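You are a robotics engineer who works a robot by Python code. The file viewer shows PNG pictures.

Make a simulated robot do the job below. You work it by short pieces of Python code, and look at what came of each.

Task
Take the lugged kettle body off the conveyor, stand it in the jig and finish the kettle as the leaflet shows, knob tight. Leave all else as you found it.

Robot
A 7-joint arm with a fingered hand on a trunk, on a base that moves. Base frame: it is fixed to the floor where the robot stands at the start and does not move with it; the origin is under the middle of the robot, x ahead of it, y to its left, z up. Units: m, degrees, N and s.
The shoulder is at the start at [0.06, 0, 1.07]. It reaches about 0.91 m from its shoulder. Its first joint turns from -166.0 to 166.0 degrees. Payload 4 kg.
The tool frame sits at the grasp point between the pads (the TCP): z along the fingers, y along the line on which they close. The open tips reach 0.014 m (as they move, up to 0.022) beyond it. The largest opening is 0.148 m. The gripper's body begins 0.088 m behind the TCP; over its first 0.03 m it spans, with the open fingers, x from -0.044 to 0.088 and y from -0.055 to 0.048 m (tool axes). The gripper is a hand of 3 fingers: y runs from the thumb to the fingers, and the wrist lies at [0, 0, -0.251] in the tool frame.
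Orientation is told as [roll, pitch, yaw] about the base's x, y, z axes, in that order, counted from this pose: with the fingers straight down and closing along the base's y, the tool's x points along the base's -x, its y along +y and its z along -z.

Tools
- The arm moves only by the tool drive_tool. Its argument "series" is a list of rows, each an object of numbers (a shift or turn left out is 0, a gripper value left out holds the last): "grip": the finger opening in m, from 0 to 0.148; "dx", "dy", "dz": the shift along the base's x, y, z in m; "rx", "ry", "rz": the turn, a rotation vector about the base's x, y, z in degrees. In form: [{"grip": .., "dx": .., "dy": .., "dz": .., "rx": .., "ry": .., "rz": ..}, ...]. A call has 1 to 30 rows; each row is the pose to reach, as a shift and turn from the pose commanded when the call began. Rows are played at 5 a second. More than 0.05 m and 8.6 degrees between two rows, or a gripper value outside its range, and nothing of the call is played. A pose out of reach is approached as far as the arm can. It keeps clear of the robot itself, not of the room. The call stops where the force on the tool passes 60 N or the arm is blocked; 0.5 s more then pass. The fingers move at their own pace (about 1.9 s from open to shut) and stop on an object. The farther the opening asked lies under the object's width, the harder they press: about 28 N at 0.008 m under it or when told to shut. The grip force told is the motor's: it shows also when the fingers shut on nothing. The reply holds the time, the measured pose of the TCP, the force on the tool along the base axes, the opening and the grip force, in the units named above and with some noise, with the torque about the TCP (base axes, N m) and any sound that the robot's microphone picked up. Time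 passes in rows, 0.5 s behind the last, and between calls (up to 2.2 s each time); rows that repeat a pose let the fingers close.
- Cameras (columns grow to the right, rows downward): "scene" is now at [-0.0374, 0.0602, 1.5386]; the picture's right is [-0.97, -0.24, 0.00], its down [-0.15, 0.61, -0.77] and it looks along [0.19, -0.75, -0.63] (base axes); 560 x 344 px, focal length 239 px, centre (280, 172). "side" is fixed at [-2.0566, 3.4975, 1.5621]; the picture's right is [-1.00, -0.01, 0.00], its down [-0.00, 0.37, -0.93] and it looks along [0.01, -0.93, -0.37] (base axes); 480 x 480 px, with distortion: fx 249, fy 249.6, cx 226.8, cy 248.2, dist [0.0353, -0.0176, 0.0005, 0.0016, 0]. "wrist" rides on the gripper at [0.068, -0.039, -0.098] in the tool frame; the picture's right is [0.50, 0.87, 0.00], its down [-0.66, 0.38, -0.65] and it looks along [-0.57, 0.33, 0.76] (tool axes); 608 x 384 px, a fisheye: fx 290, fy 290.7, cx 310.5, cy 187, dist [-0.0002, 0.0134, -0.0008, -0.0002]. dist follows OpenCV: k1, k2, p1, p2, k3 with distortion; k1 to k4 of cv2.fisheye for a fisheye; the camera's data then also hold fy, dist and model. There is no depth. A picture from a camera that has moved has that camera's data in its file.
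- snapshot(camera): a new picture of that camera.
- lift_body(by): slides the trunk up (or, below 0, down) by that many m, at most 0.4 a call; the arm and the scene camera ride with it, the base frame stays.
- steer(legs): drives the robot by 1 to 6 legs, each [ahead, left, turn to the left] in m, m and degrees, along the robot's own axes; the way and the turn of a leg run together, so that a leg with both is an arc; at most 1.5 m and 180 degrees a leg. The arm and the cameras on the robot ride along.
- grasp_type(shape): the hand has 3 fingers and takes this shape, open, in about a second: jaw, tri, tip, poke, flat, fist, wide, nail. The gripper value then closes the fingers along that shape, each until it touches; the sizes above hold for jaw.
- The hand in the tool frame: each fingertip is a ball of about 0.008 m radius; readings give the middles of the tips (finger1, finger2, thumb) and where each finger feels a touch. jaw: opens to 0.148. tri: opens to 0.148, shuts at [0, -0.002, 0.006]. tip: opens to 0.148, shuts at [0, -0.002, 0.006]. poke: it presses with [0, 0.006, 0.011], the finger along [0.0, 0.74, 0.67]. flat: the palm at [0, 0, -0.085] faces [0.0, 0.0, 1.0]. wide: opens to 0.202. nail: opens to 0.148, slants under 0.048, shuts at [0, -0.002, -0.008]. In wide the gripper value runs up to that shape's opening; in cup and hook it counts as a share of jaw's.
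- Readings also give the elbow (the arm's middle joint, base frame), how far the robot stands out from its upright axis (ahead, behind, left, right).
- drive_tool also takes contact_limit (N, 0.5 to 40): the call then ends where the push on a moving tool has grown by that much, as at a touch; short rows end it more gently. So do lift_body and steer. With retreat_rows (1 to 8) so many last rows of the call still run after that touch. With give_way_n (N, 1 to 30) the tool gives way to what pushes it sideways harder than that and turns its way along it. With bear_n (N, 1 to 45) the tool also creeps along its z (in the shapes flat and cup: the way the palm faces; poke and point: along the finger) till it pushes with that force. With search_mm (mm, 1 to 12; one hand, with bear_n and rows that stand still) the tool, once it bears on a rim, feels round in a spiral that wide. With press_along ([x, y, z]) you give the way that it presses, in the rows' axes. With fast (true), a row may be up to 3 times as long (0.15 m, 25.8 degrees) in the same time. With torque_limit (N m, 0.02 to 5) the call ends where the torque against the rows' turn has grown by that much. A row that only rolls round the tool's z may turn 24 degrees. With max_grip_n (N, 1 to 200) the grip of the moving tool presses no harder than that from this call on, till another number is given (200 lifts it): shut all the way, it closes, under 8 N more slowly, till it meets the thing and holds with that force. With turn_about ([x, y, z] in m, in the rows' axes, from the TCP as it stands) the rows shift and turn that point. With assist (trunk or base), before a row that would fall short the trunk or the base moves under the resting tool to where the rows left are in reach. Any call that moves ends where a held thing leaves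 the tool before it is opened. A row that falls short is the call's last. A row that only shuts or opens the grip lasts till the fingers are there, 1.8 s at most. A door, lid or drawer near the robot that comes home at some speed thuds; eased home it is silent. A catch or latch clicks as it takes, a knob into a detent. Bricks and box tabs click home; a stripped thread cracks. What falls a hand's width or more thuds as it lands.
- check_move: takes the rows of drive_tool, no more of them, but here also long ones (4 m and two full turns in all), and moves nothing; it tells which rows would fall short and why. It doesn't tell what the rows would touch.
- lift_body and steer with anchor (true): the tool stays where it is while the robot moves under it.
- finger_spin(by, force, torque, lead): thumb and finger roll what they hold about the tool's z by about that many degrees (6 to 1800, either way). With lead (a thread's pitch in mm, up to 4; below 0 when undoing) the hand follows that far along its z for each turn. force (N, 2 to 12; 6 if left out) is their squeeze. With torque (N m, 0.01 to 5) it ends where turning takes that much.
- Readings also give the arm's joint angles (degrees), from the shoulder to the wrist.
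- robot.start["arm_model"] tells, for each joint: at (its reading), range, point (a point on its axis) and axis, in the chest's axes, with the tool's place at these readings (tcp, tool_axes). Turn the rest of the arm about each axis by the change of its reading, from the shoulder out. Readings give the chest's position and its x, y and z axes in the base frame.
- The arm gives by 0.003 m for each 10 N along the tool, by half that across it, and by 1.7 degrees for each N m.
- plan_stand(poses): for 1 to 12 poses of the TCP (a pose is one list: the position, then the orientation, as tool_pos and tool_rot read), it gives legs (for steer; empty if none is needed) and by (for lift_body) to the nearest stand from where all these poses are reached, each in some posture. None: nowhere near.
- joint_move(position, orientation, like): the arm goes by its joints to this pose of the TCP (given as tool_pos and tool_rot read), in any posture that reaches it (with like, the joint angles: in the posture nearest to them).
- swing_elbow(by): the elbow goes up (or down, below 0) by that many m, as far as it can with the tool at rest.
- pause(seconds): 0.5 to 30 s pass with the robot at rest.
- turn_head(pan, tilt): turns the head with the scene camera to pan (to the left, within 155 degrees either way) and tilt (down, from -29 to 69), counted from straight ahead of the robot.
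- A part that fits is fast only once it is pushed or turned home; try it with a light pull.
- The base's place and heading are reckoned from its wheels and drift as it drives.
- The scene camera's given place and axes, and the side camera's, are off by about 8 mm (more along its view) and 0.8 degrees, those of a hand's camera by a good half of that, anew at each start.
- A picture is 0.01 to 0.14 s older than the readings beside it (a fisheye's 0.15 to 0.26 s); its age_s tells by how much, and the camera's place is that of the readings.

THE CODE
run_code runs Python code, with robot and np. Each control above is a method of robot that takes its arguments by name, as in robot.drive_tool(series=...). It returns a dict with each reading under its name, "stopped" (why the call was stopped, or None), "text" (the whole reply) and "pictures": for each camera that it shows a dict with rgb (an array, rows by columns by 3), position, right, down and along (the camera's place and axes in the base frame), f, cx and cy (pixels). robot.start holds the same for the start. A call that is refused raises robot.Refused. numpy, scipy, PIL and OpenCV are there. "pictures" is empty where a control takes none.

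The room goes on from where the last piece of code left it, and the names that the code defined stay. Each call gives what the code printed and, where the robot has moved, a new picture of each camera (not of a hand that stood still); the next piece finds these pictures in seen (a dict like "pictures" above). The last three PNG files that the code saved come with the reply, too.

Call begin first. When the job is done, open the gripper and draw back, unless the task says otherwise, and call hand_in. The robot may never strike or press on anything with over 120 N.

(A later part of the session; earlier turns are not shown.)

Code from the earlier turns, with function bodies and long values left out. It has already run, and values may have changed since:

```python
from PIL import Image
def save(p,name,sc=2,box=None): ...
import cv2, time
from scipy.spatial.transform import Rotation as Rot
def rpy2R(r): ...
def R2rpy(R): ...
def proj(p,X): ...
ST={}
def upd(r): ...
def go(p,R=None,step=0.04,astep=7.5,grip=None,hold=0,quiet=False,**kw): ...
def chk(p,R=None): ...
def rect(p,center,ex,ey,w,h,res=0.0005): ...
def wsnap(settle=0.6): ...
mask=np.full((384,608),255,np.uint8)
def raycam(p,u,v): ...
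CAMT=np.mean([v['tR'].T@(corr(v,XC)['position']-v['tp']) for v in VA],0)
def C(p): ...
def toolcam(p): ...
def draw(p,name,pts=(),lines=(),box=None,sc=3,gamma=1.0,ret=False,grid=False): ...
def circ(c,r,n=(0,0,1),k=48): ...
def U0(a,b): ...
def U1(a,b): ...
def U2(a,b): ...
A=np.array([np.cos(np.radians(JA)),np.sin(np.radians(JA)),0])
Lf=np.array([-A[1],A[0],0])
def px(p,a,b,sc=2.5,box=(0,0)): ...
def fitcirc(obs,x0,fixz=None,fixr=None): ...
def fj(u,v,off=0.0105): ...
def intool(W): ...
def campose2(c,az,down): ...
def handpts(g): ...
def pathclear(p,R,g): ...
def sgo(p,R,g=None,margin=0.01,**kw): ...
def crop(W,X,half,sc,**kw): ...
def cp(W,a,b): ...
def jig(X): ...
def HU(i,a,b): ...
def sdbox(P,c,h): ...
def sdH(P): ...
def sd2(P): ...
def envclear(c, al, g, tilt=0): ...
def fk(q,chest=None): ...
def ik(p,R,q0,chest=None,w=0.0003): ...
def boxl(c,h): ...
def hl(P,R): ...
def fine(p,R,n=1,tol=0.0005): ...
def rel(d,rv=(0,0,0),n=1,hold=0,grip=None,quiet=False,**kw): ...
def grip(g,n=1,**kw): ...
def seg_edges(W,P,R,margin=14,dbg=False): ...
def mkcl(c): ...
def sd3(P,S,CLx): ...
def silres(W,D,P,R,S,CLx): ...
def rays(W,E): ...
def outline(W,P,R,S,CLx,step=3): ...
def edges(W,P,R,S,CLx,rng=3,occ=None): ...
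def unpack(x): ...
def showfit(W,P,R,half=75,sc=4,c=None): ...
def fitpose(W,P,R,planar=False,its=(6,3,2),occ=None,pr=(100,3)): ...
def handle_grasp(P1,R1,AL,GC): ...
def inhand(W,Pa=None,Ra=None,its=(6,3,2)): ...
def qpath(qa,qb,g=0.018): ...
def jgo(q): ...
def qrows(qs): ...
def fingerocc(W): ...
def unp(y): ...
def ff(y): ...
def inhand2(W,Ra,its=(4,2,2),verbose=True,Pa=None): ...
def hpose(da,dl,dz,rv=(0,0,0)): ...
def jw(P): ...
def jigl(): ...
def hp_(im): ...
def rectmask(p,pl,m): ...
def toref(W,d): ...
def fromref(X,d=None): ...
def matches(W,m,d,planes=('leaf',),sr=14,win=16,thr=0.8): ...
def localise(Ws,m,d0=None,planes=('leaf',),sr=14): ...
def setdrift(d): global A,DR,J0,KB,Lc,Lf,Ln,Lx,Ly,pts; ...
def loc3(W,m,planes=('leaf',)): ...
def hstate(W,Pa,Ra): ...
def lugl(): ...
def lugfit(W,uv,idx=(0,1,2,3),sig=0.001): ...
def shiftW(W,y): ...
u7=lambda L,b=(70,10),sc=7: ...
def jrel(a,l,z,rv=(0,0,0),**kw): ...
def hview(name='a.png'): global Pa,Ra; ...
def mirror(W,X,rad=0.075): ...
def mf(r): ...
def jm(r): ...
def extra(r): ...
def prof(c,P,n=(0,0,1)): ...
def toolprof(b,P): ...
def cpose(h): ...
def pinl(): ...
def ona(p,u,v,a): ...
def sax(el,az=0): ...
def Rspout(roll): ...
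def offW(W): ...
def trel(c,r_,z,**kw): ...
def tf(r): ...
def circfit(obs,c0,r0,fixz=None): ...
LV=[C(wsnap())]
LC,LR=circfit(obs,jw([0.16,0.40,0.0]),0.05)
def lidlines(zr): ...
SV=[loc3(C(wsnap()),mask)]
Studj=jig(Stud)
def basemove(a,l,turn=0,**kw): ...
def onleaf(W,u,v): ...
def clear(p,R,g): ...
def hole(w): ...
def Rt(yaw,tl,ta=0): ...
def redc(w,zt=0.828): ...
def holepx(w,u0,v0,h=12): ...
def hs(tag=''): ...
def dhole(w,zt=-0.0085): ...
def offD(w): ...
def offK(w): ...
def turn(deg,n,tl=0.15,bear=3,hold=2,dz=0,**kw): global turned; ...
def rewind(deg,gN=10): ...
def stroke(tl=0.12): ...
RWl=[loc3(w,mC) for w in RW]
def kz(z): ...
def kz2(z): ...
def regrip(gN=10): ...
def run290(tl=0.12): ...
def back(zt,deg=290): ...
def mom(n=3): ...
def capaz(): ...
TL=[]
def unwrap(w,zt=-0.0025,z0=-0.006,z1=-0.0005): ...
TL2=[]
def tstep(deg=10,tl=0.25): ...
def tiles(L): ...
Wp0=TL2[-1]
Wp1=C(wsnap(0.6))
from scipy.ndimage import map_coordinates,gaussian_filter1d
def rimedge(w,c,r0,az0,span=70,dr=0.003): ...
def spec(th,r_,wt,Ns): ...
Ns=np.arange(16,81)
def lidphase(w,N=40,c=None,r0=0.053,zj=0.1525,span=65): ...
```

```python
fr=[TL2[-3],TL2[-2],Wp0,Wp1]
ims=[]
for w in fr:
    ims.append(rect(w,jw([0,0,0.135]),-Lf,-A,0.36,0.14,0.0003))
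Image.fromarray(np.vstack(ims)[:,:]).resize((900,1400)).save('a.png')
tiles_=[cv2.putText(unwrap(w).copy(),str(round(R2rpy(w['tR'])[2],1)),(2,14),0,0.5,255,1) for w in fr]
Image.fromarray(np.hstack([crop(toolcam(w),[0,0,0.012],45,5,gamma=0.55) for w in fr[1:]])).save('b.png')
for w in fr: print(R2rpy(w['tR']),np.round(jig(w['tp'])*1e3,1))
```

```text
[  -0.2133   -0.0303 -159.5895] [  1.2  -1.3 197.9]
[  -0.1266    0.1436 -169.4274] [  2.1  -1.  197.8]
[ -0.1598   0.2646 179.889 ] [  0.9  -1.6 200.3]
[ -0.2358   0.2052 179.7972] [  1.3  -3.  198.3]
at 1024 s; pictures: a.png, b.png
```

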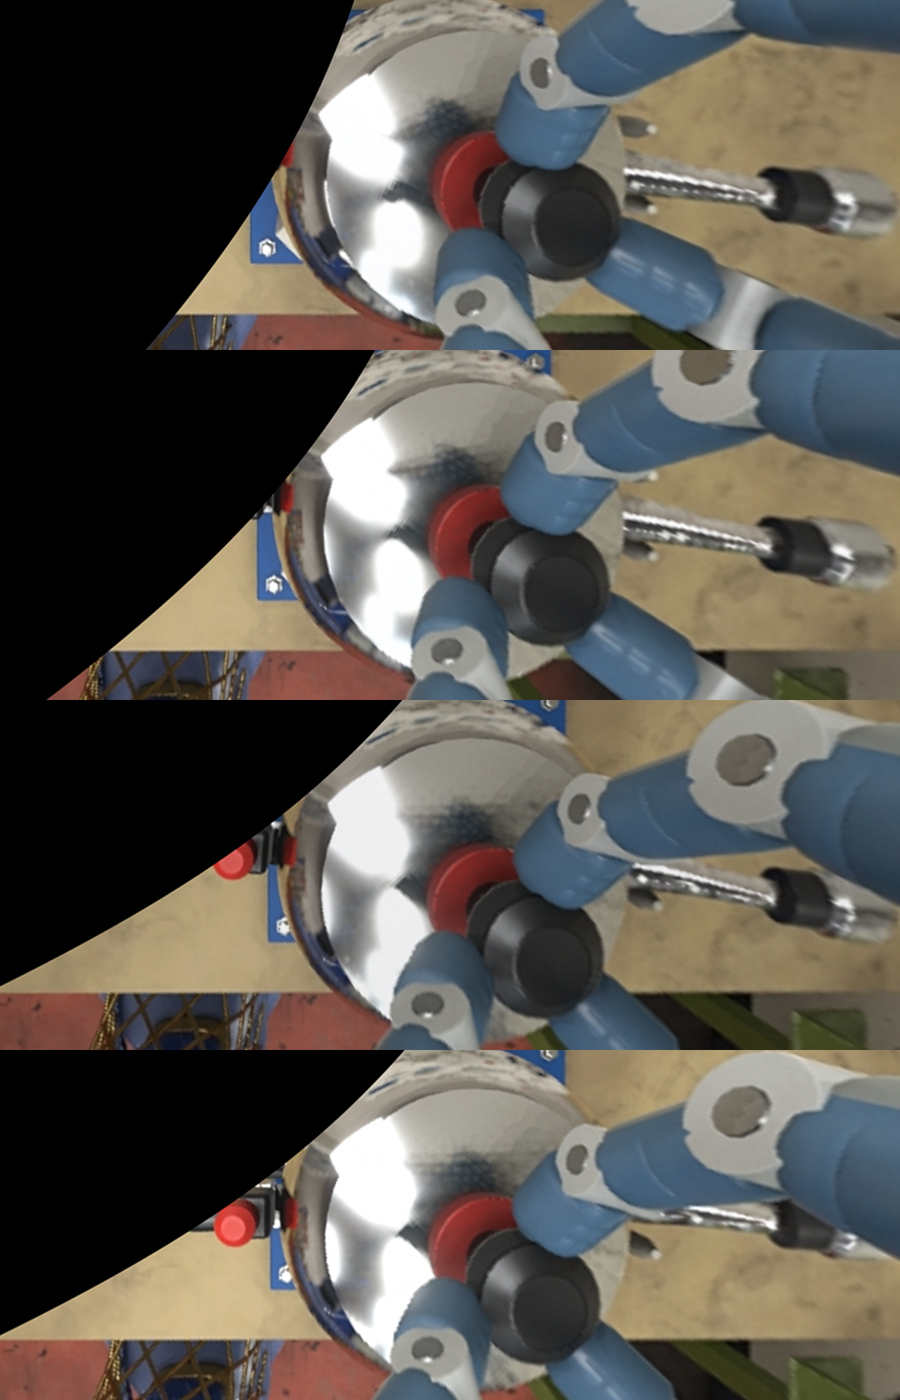

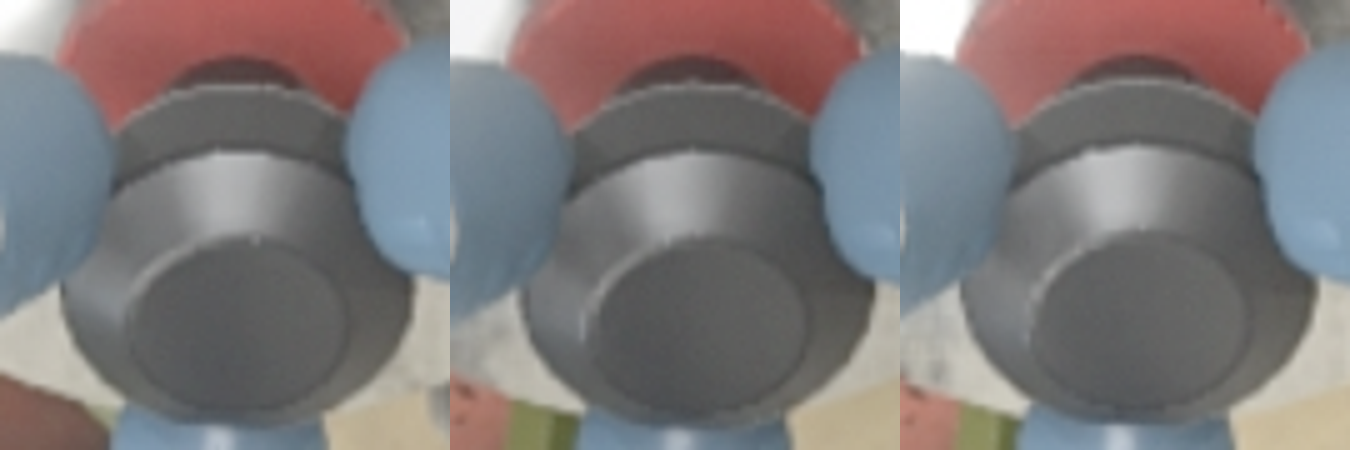

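```python
for i in range(12):
    r=jrel(0,0,-1.0,hold=2,quiet=True)
    f=mf(r);print(f.round(1),r['moment'],np.round(jig(r['tool_pos'])*1e3,1),r['finger_gap'],extra(r))
    if f[2]>15.5 or extra(r): break
n_=i+1
for i in range(10):
    r=jrel(0,0,1.0,hold=2,quiet=True);f=mf(r)
    if f[2]<1.5 or extra(r): break
print(f.round(1),np.round(jig(r['tool_pos'])*1e3,1),extra(r))
TL3=[C(wsnap(0.5))];print(lidphase(TL3[0]),ST['moment'])
for i in range(7):
    r=rel([0,0,0],rv=(0,0,-2),n=1,hold=1,quiet=True,torque_limit=0.2)
    M,F=mom(2);w=C(wsnap(0.5));TL3.append(w)
    print(r['tool_rot'][2],'first',r['moment'][2],'then',M[2].round(3),'F',F.round(1),np.round(lidphase(w),2),extra(r))
    if r['stopped'] or extra(r) or M[2]>0.16: break
```

```text
[-1.7 -0.5 -0.5] [0.01, -0.01, -0.09] [  1.3  -2.4 197.1] 0.0248 []
[-2.2  0.2  0. ] [0.05, 0.06, -0.09] [  1.8  -2.6 197.1] 0.0248 []
[-2.4 -0.1  2.2] [0.02, 0.0, -0.08] [  1.1  -2.7 196.8] 0.0246 []
[-3.2 -0.2  5.7] [0.01, 0.03, -0.09] [  1.   -2.9 196.6] 0.0247 []
[-3.6 -0.9  7.6] [0.0, 0.0, -0.05] [  0.2  -3.4 197.8] 0.0247 []
[-3.7 -1.4  9.2] [0.0, 0.0, -0.06] [ -0.7  -1.1 196.9] 0.0252 []
[-4.8 -1.3 10. ] [0.01, 0.0, -0.03] [ -0.1  -1.1 196.9] 0.0252 []
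[-4.2 -1.7 11.6] [0.04, -0.01, -0.07] [ -0.7  -1.  196.6] 0.0252 []
[-5.9 -1.1 13.6] [0.0, 0.0, -0.1] [ -0.8  -1.2 196.4] 0.025 []
[-5.5 -1.2 16. ] [-0.01, 0.01, -0.1] [ -1.2  -2.4 195.9] 0.0254 []
[-2.4  0.2  1.3] [  1.8  -2.4 197.3] []
(np.float64(0.05754655876236177), np.float64(-106.34321247053663), np.float64(0.8)) [0.0, -0.03, -0.11]
177.9 first -0.08 then -0.065 F [-2.2  0.8  0.9] [   0.05 -110.21    0.8 ] []
176.1 first -0.01 then 0.03 F [-1.9  0.1  0.5] [   0.07 -103.91    0.84] []
174.2 first 0.05 then 0.085 F [-0.9  2.4  0.1] [  0.06 -21.2    0.83] []
172.2 first 0.13 then 0.15 F [-0.6  2.6  0.8] [  0.05 -33.42   0.83] []
170.2 first 0.17 then 0.145 F [-0.1  0.3  0. ] [  0.03 107.89   0.84] []
168.3 first 0.19 then 0.155 F [0.2 0.7 0.7] [  0.04 152.82   0.84] []
166.3 first 0.19 then 0.165 F [0.2 0.9 0.3] [   0.04 -125.38    0.82] []
at 1054 s; pictures: scene, wrist, side
```

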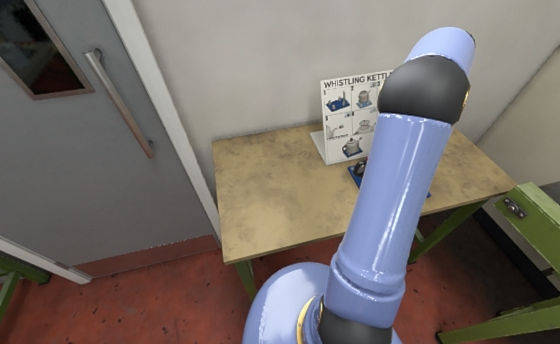

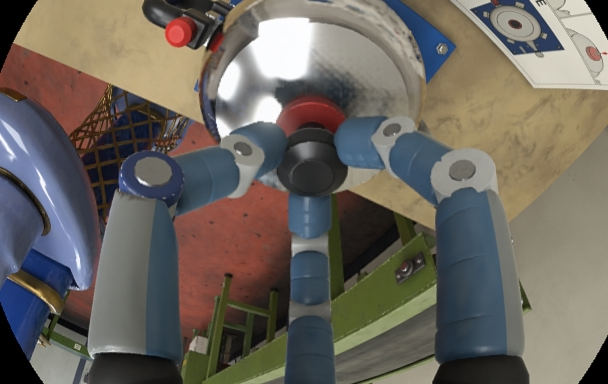

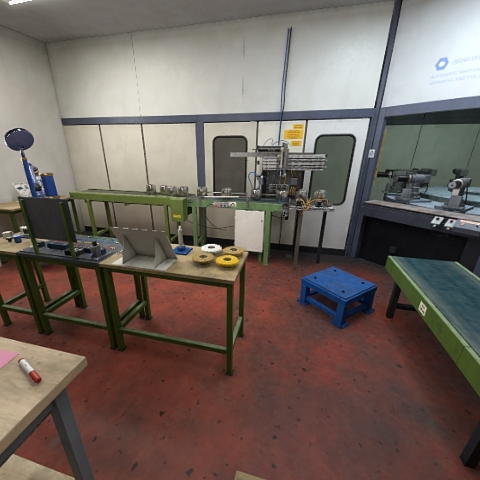

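```python
for i in range(4):
    r=rel([0,0,0],rv=(0,0,1.5),n=1,hold=1,quiet=True);M,F=mom(2);print(r['tool_rot'][2],M.round(3),F.round(1),extra(r))
    if M[2]<0.045: break
for i in range(6):
    r=jrel(0,0,0.7,hold=3,quiet=True)
    f=mf(r);print(f.round(1),r['moment'],np.round(jig(r['tool_pos'])*1e3,1),r['finger_gap'],extra(r))
    if f[2]<-2.8 or extra(r): break
r=jrel(0,0,-0.7*(i+1),hold=3,quiet=True);print(mf(r).round(1),extra(r))
r=grip(0.055,n=2)
r=jrel(0,0,45,n=5);print(extra(r))
r=grip(0.148,n=2)
FV=[C(wsnap())]
```

```text
167.5 [0.005 0.03  0.14 ] [0.3 1.2 0.1] []
168.9 [0.055 0.06  0.095] [-0.1  2.4  0.7] []
170.6 [0.005 0.045 0.05 ] [-0.7  1.1 -2.2] []
171.9 [ 0.     0.02  -0.065] [0.4 0.5 0.9] []
[-0.4  0.6 -1.8] [-0.01, 0.02, 0.0] [  1.5  -2.2 196.1] 0.0259 []
[-0.5  0.2 -4.3] [0.01, 0.02, -0.03] [  1.6  -2.3 196.5] 0.0257 []
[-1.9  0.1 -0.2] []
t 1067.3 pos [0.726, -0.2822, 1.0276] rot [-0.1, 0.3, 171.9] F [0.2, 0.1, 0.4] M [0.01, -0.02, 0.02] gap 0.0556 gf 0.1 stop None
   >> mean force: [-0.72, 0.18, 0.22]
   >> joints allow a turn about the tool's z of: [160.0, -220.0]
   tips [[0.0304, 0.0183, 0.0057], [-0.0296, 0.0172, 0.006], [0.0, -0.0348, 0.0061]]
t 1068.9 pos [0.7253, -0.282, 1.0734] rot [-0.1, 0.3, 171.9] F [-1.2, 0.5, -0.4] M [-0.02, 0.01, 0.0] gap 0.0556 gf 0.1 stop None
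   >> joints allow a turn about the tool's z of: [160.0, -220.0]
[]
t 1070.7 pos [0.7253, -0.282, 1.0732] rot [-0.1, 0.3, 171.9] F [0.2, 0.1, 0.8] M [0.02, 0.0, 0.05] gap 0.1471 gf 0.0 stop None
   >> mean force: [0.09, -0.01, -0.05]
   >> joints allow a turn about the tool's z of: [160.0, -220.0]
   tips [[0.0708, 0.0403, 0.0056], [-0.0708, 0.0406, 0.006], [0.0003, -0.082, 0.0061]]
at 1071 s; pictures: scene, wrist, side
```

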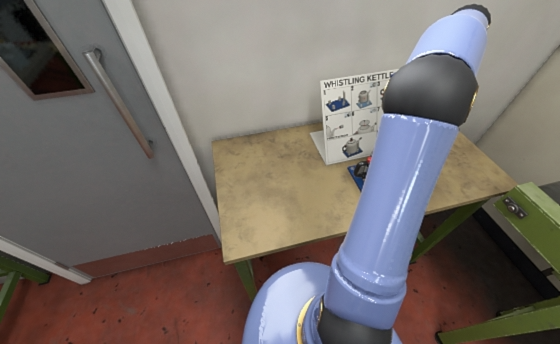

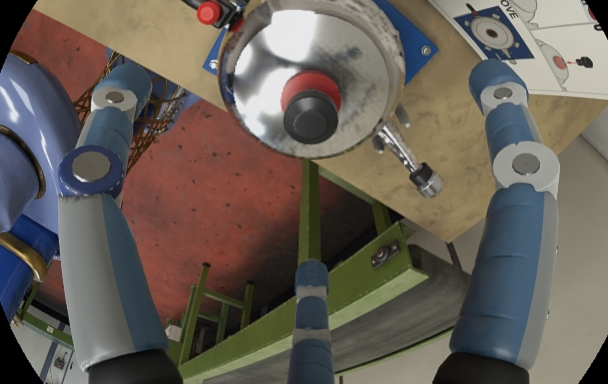

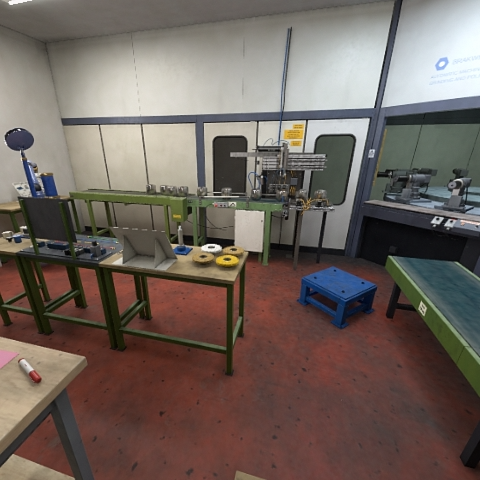

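```python
r=go(jw([0,0,0.26]),rpy2R([0,0,-120]),astep=8,quiet=True)
r=go(jw([0.0,0,0.26]),rpy2R([0,0,-45]),astep=8,quiet=True);print(ST['joint angles'])
FV.append(loc3(C(wsnap()),mask))
Image.fromarray(crop(FV[-1],jw([0,0,0.15]),170,3)).save('a.png')
def view(az,tilt,cj):
    # camera on the side away from the kettle, tool tilted toward azimuth az
    R_=rpy2R([0,0,az-30]);ax=np.array([np.sin(np.radians(az)),-np.cos(np.radians(az)),0]);R_=Rot.from_rotvec(ax*np.radians(tilt)).as_matrix()@R_
    return jw(cj)-R_@CAMT,R_
for az,tilt,cj in [(-70,30,(-0.17,0.27,0.185)),(-60,35,(-0.19,0.23,0.185))]:
    p_,R_=view(az,tilt,cj);print(jig(p_),R_[:,2],clear(p_,R_,0.148),ik(p_,R_,[0,20,0,100,0,40,-20]))
```

```text
[46.1, 29.0, 3.6, 68.0, -1.7, 83.1, -101.1]
loc n 293 med 0.09 extra [ 0.6   0.76 -0.74]
[-0.1084  0.1779  0.1404] [ 0.171  -0.4698 -0.866 ] {'kettle': 0.0666, 'table': 0.1171, 'leaf': 0.2306, 'spout': 0.2061, 'blocks': 0.1309, 'handle': 0.0746, 'wall': 0.4426, 'stud': 0.1175, 'whistle': 0.2391} (array([ 27.5957,  -9.5991,   6.3275, 147.    , -39.6028,  25.2618,
         9.4637]), np.float64(0.046068289227043986))
[-0.1109  0.1475  0.1502] [ 0.2868 -0.4967 -0.8192] {'kettle': 0.0616, 'table': 0.1242, 'leaf': 0.2388, 'spout': 0.1921, 'blocks': 0.1378, 'handle': 0.0789, 'wall': 0.4375, 'stud': 0.0992, 'whistle': 0.2213} (array([ 33.3401, -11.321 ,   0.9067, 147.    , -27.514 ,  17.4382,
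       -21.0272]), np.float64(0.10064837095734706))
at 1077 s; pictures: scene, wrist, side, a.png
```

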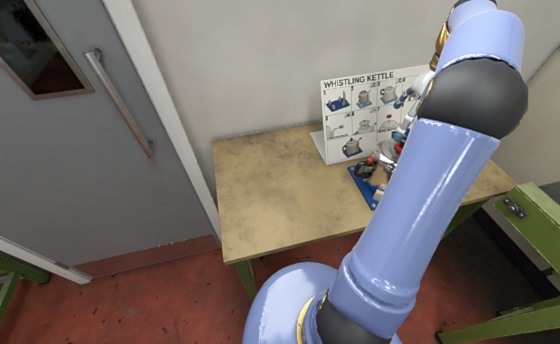

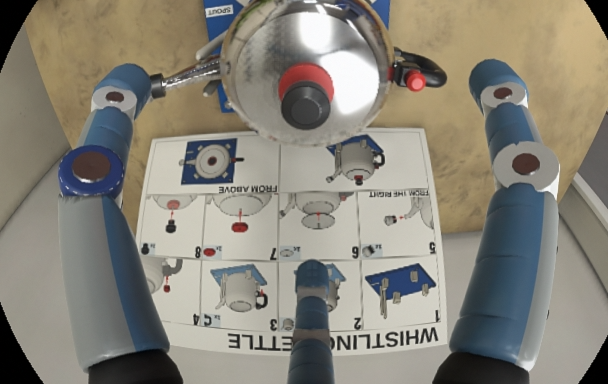

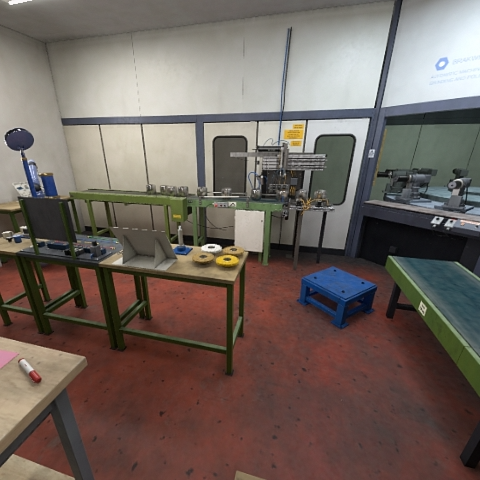

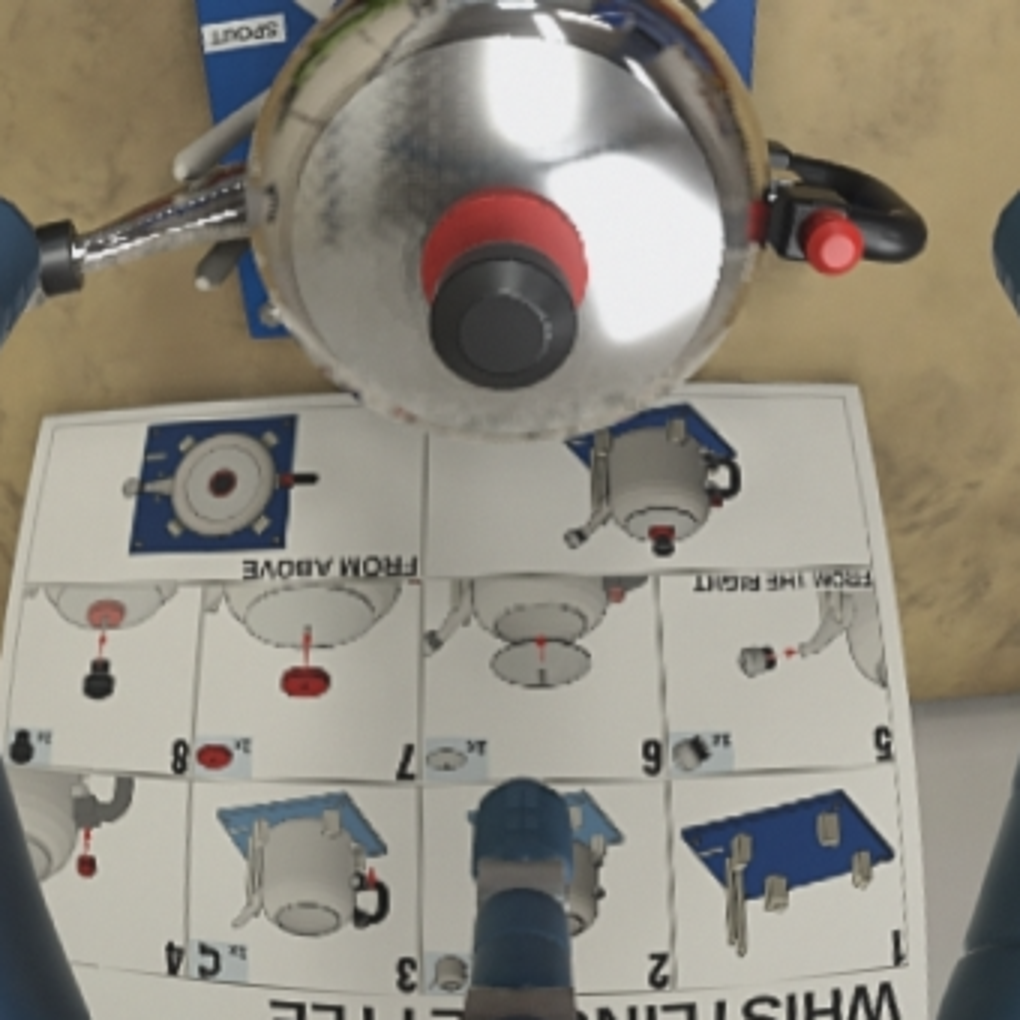

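```python
p_,R_=view(-95,28,(0.04,0.31,0.182));print(jig(p_),clear(p_,R_,0.148),ik(p_,R_,[0,20,0,100,0,40,-20]))
r=sgo(jw([0.03,0.25,0.26]),rpy2R([0,0,-110]),astep=8,quiet=True)
chk(p_,R_)
r=sgo(p_,R_,step=0.02,astep=5);print(ST['joint angles'])
W=C(wsnap());FV.append(W)
im=crop(W,jw([0,0,0.15]),75,8,gamma=0.8);Image.fromarray(im[::-1,::-1]).save('a.png')
```

```text
[0.0566 0.2021 0.1335] {'kettle': 0.0716, 'table': 0.1114, 'leaf': 0.0876, 'spout': 0.2135, 'blocks': 0.1255, 'handle': 0.072, 'wall': 0.2548, 'stud': 0.1285, 'whistle': 0.2511} (array([-15.6432,  22.4748, -25.9458, 110.5725, -25.3157,  43.6766,
        31.4043]), np.float64(8.091212865901778e-06))
every row is in reach
fingertips at the last pose, as now bent (base frame): [[0.905, -0.07, 0.939], [0.825, -0.172, 0.996], [0.763, -0.058, 0.939]]
t 1080.7 pos [0.8312, -0.0962, 0.9628] rot [15.1, -23.4, -128.1] F [0.3, -0.9, -0.5] M [-0.02, -0.01, 0.02] gap 0.1471 gf 0.1 stop None
   >> joints allow a turn about the tool's z of: [210.0, -220.0]
[1.4, 20.5, -5.5, 110.8, -35.1, 46.4, 39.3]
at 1081 s; pictures: scene, wrist, side, a.png
```

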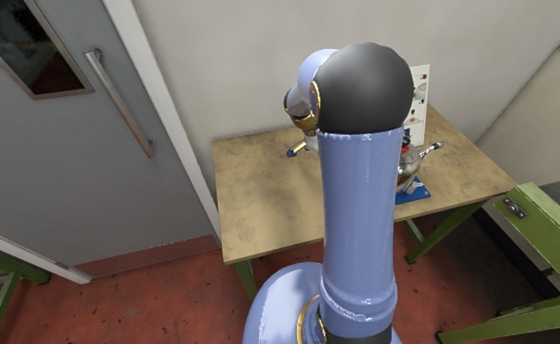

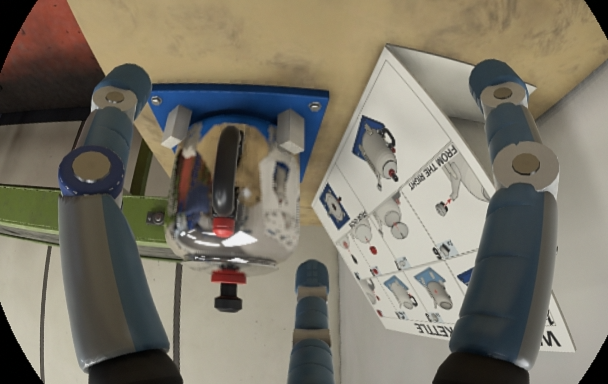

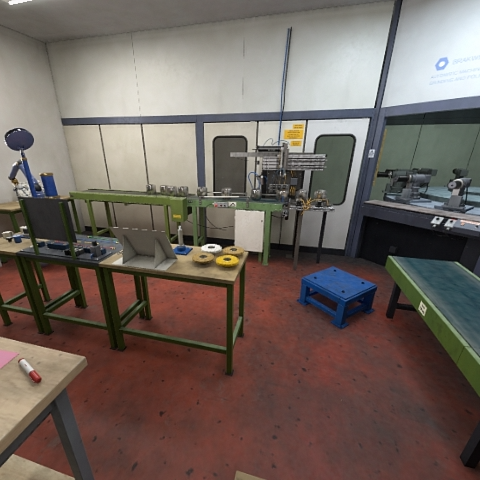

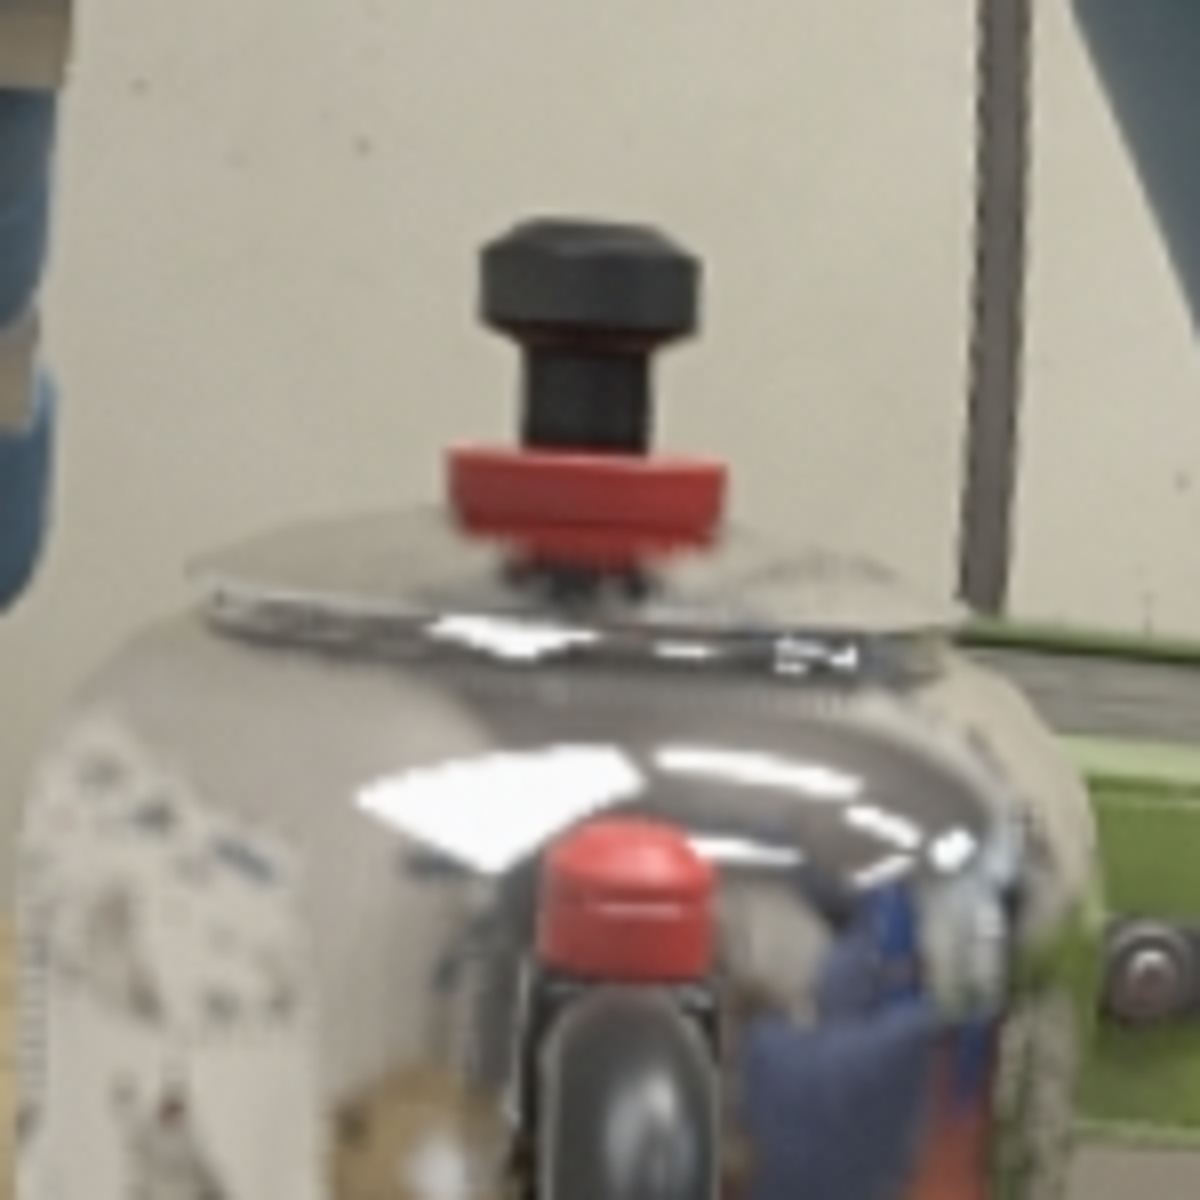

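```python
Wl=loc3(W,mask)
c=[0.0015,-0.0025]
L=[circ(jw([*c,0.1525]),0.053),circ(jw([*c,0.1686]),0.019),circ(jw([*c,0.1986]),0.0088)]
im=crop(Wl,jw([0,0,0.165]),65,9,gamma=0.8,lines=L);Image.fromarray(im[::-1,::-1]).save('a.png')
Image.fromarray(np.hstack([crop(w,jw([0,0,0.15]),125,3,lines=[circ(jw([*c_,0.1525]),0.053)]) for w,c_ in ((SV[0],Studj[:2]),(FV[1],c))])).save('b.png')
```

```text
loc n 312 med 0.08 extra [ 0.17 -0.79  0.15]
at 1081 s; pictures: a.png, b.png
```

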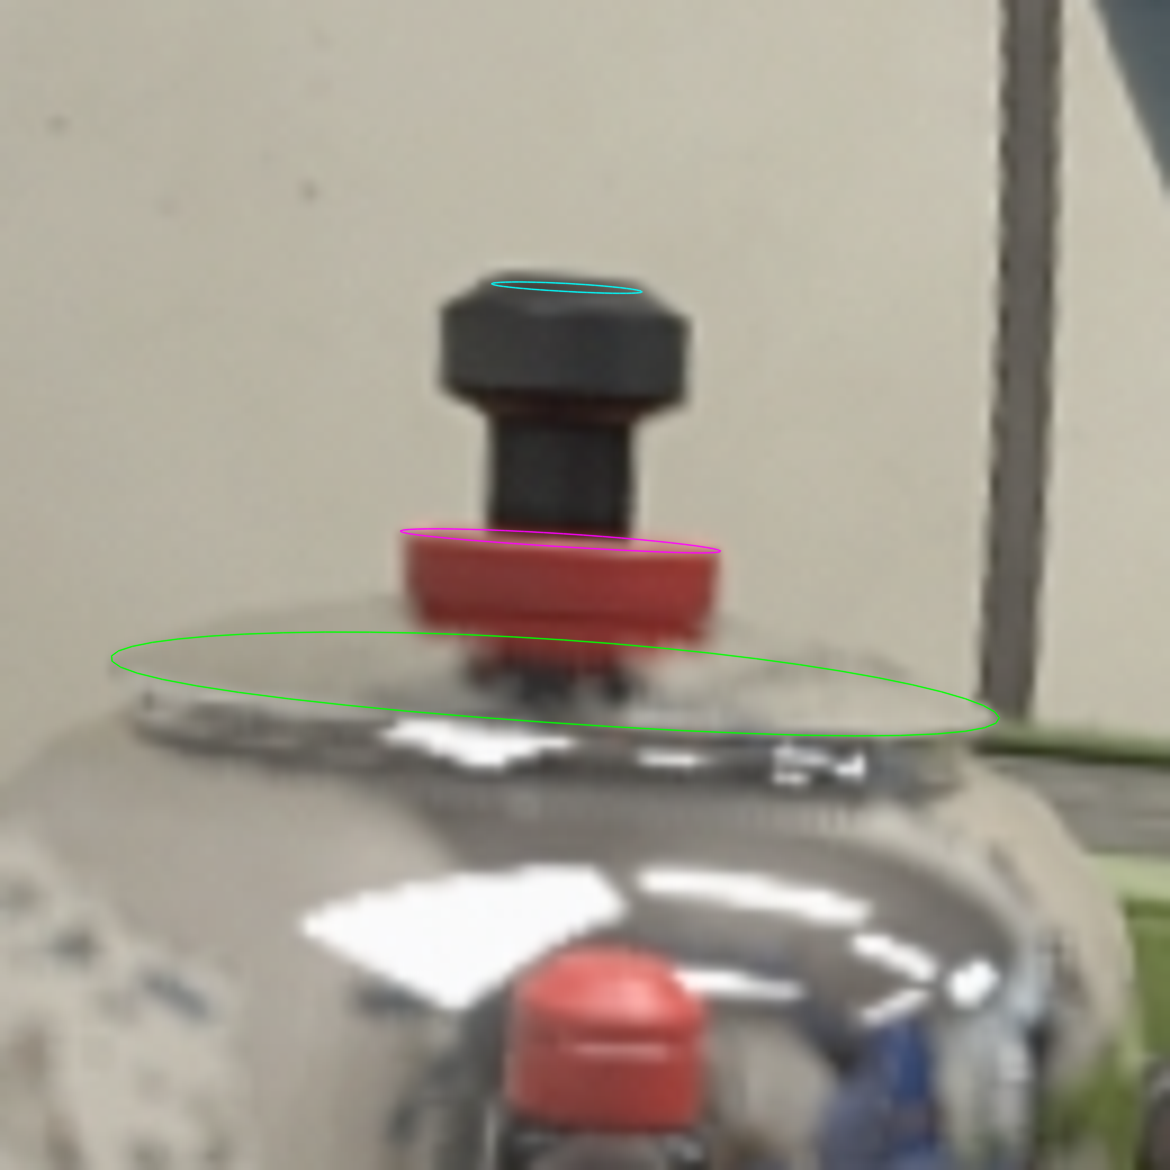

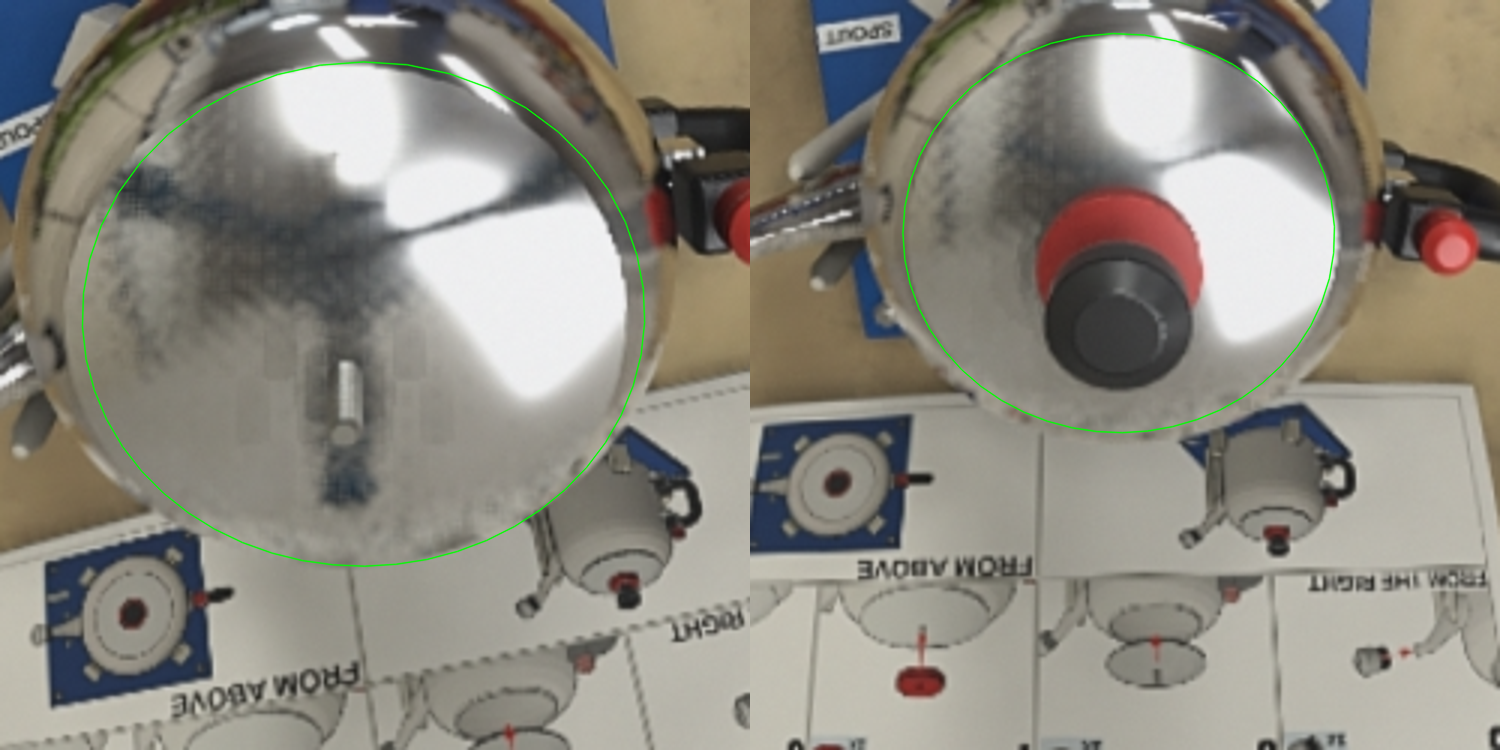

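```python
r=sgo(jw([0.0,0.33,0.28]),rpy2R([0,0,-80]),step=0.03,astep=6)
r=sgo(jw([-0.06,0.46,0.30]),rpy2R([0,0,-60]),step=0.03,astep=6)
r=upd(robot.turn_head(pan=-40,tilt=42));print(extra(r))
r=upd(robot.pause(seconds=3));print(extra(r))
S=robot.snapshot(camera='scene')['pictures']['scene'];save(S,'a.png',2.5)
u,v=proj(S,jw([0,0,0.1]))[0];save(S,'b.png',8,box=(int(u-65),int(v-55),int(u+65),int(v+55)))
```

```text
t 1083.6 pos [0.8054, 0.0406, 1.1135] rot [-0.1, -0.3, -79.8] F [-0.1, -0.3, 0.7] M [-0.01, -0.01, 0.05] gap 0.1471 gf 0.1 stop None
   >> joints allow a turn about the tool's z of: [200.0, -140.0]
t 1085.0 pos [0.7827, 0.1801, 1.1287] rot [-0.1, 0.2, -59.9] F [0.0, -0.5, -0.1] M [-0.02, 0.0, 0.02] gap 0.1471 gf 0.1 stop None
   >> joints allow a turn about the tool's z of: [200.0, -140.0]
[]
[]
at 1089 s; pictures: scene, wrist, side, a.png, b.png
```

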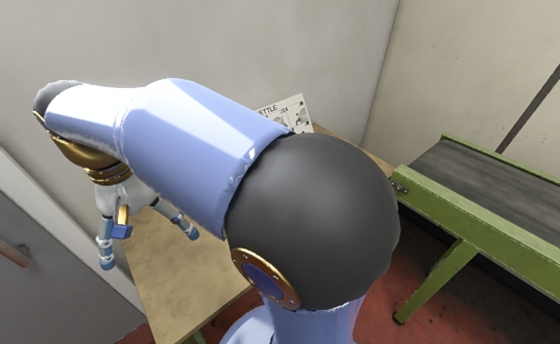

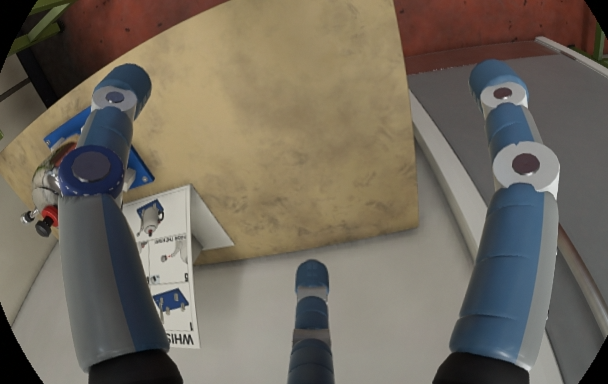

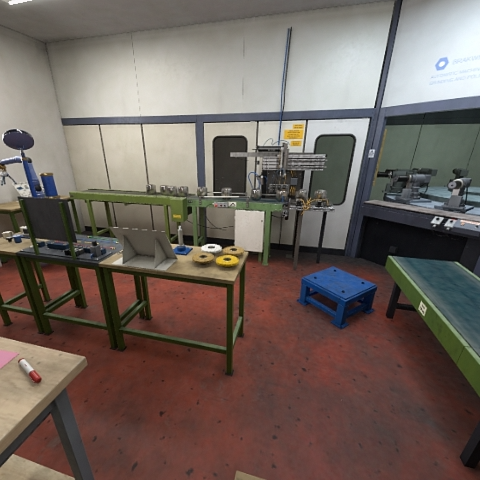

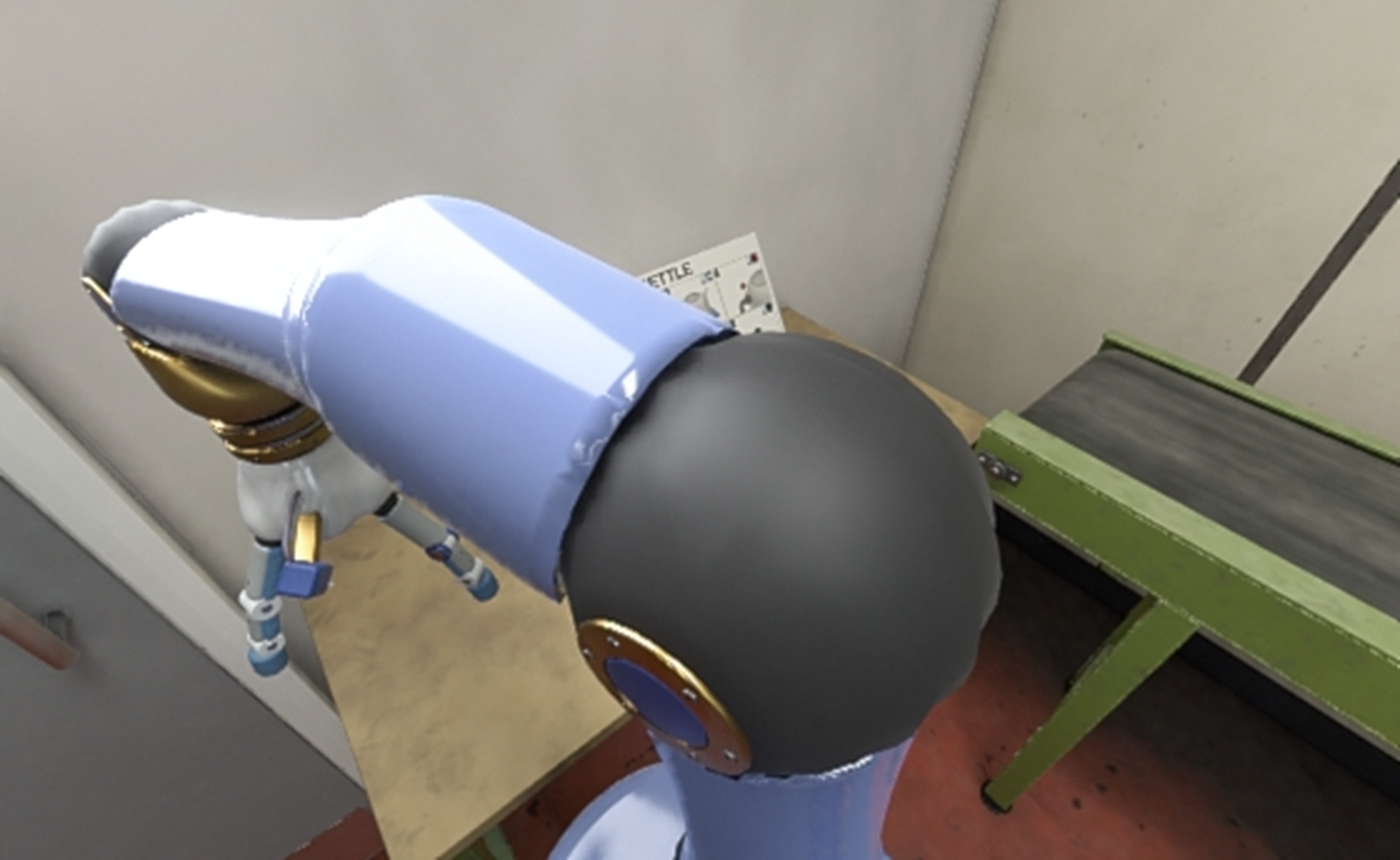

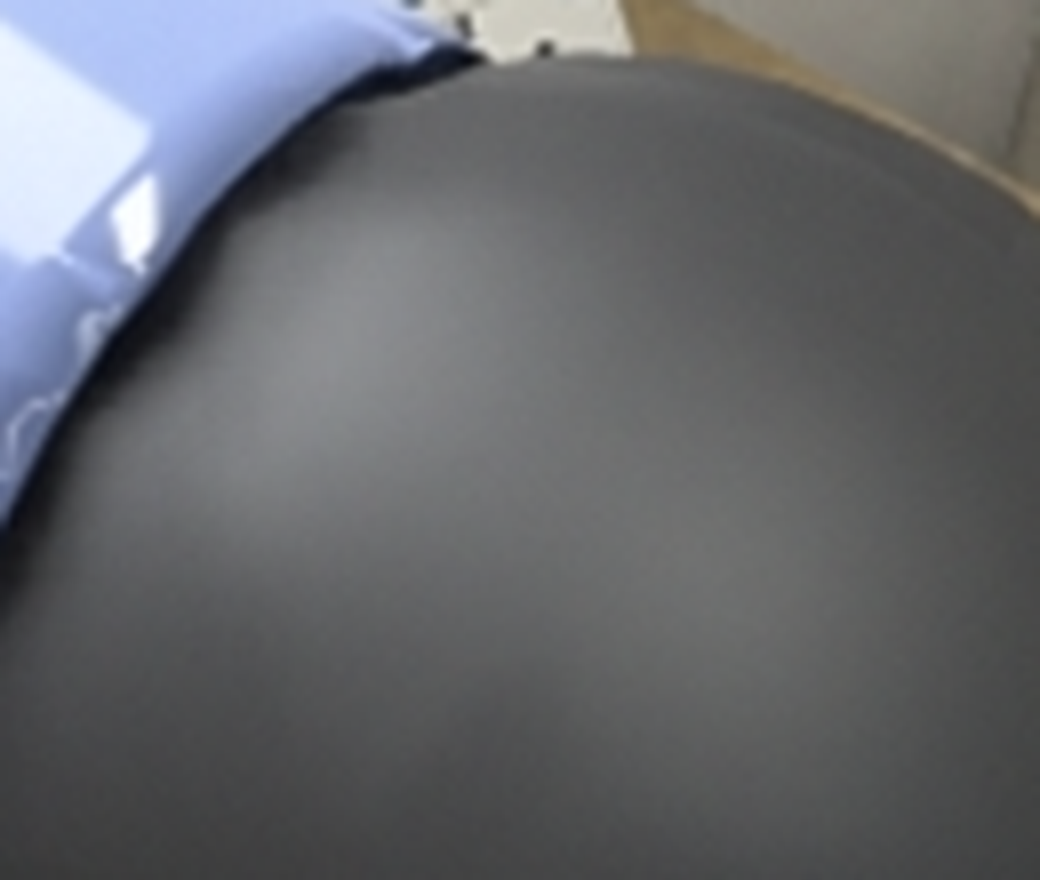

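Request:
hand_in()

```text
Handed in.
```

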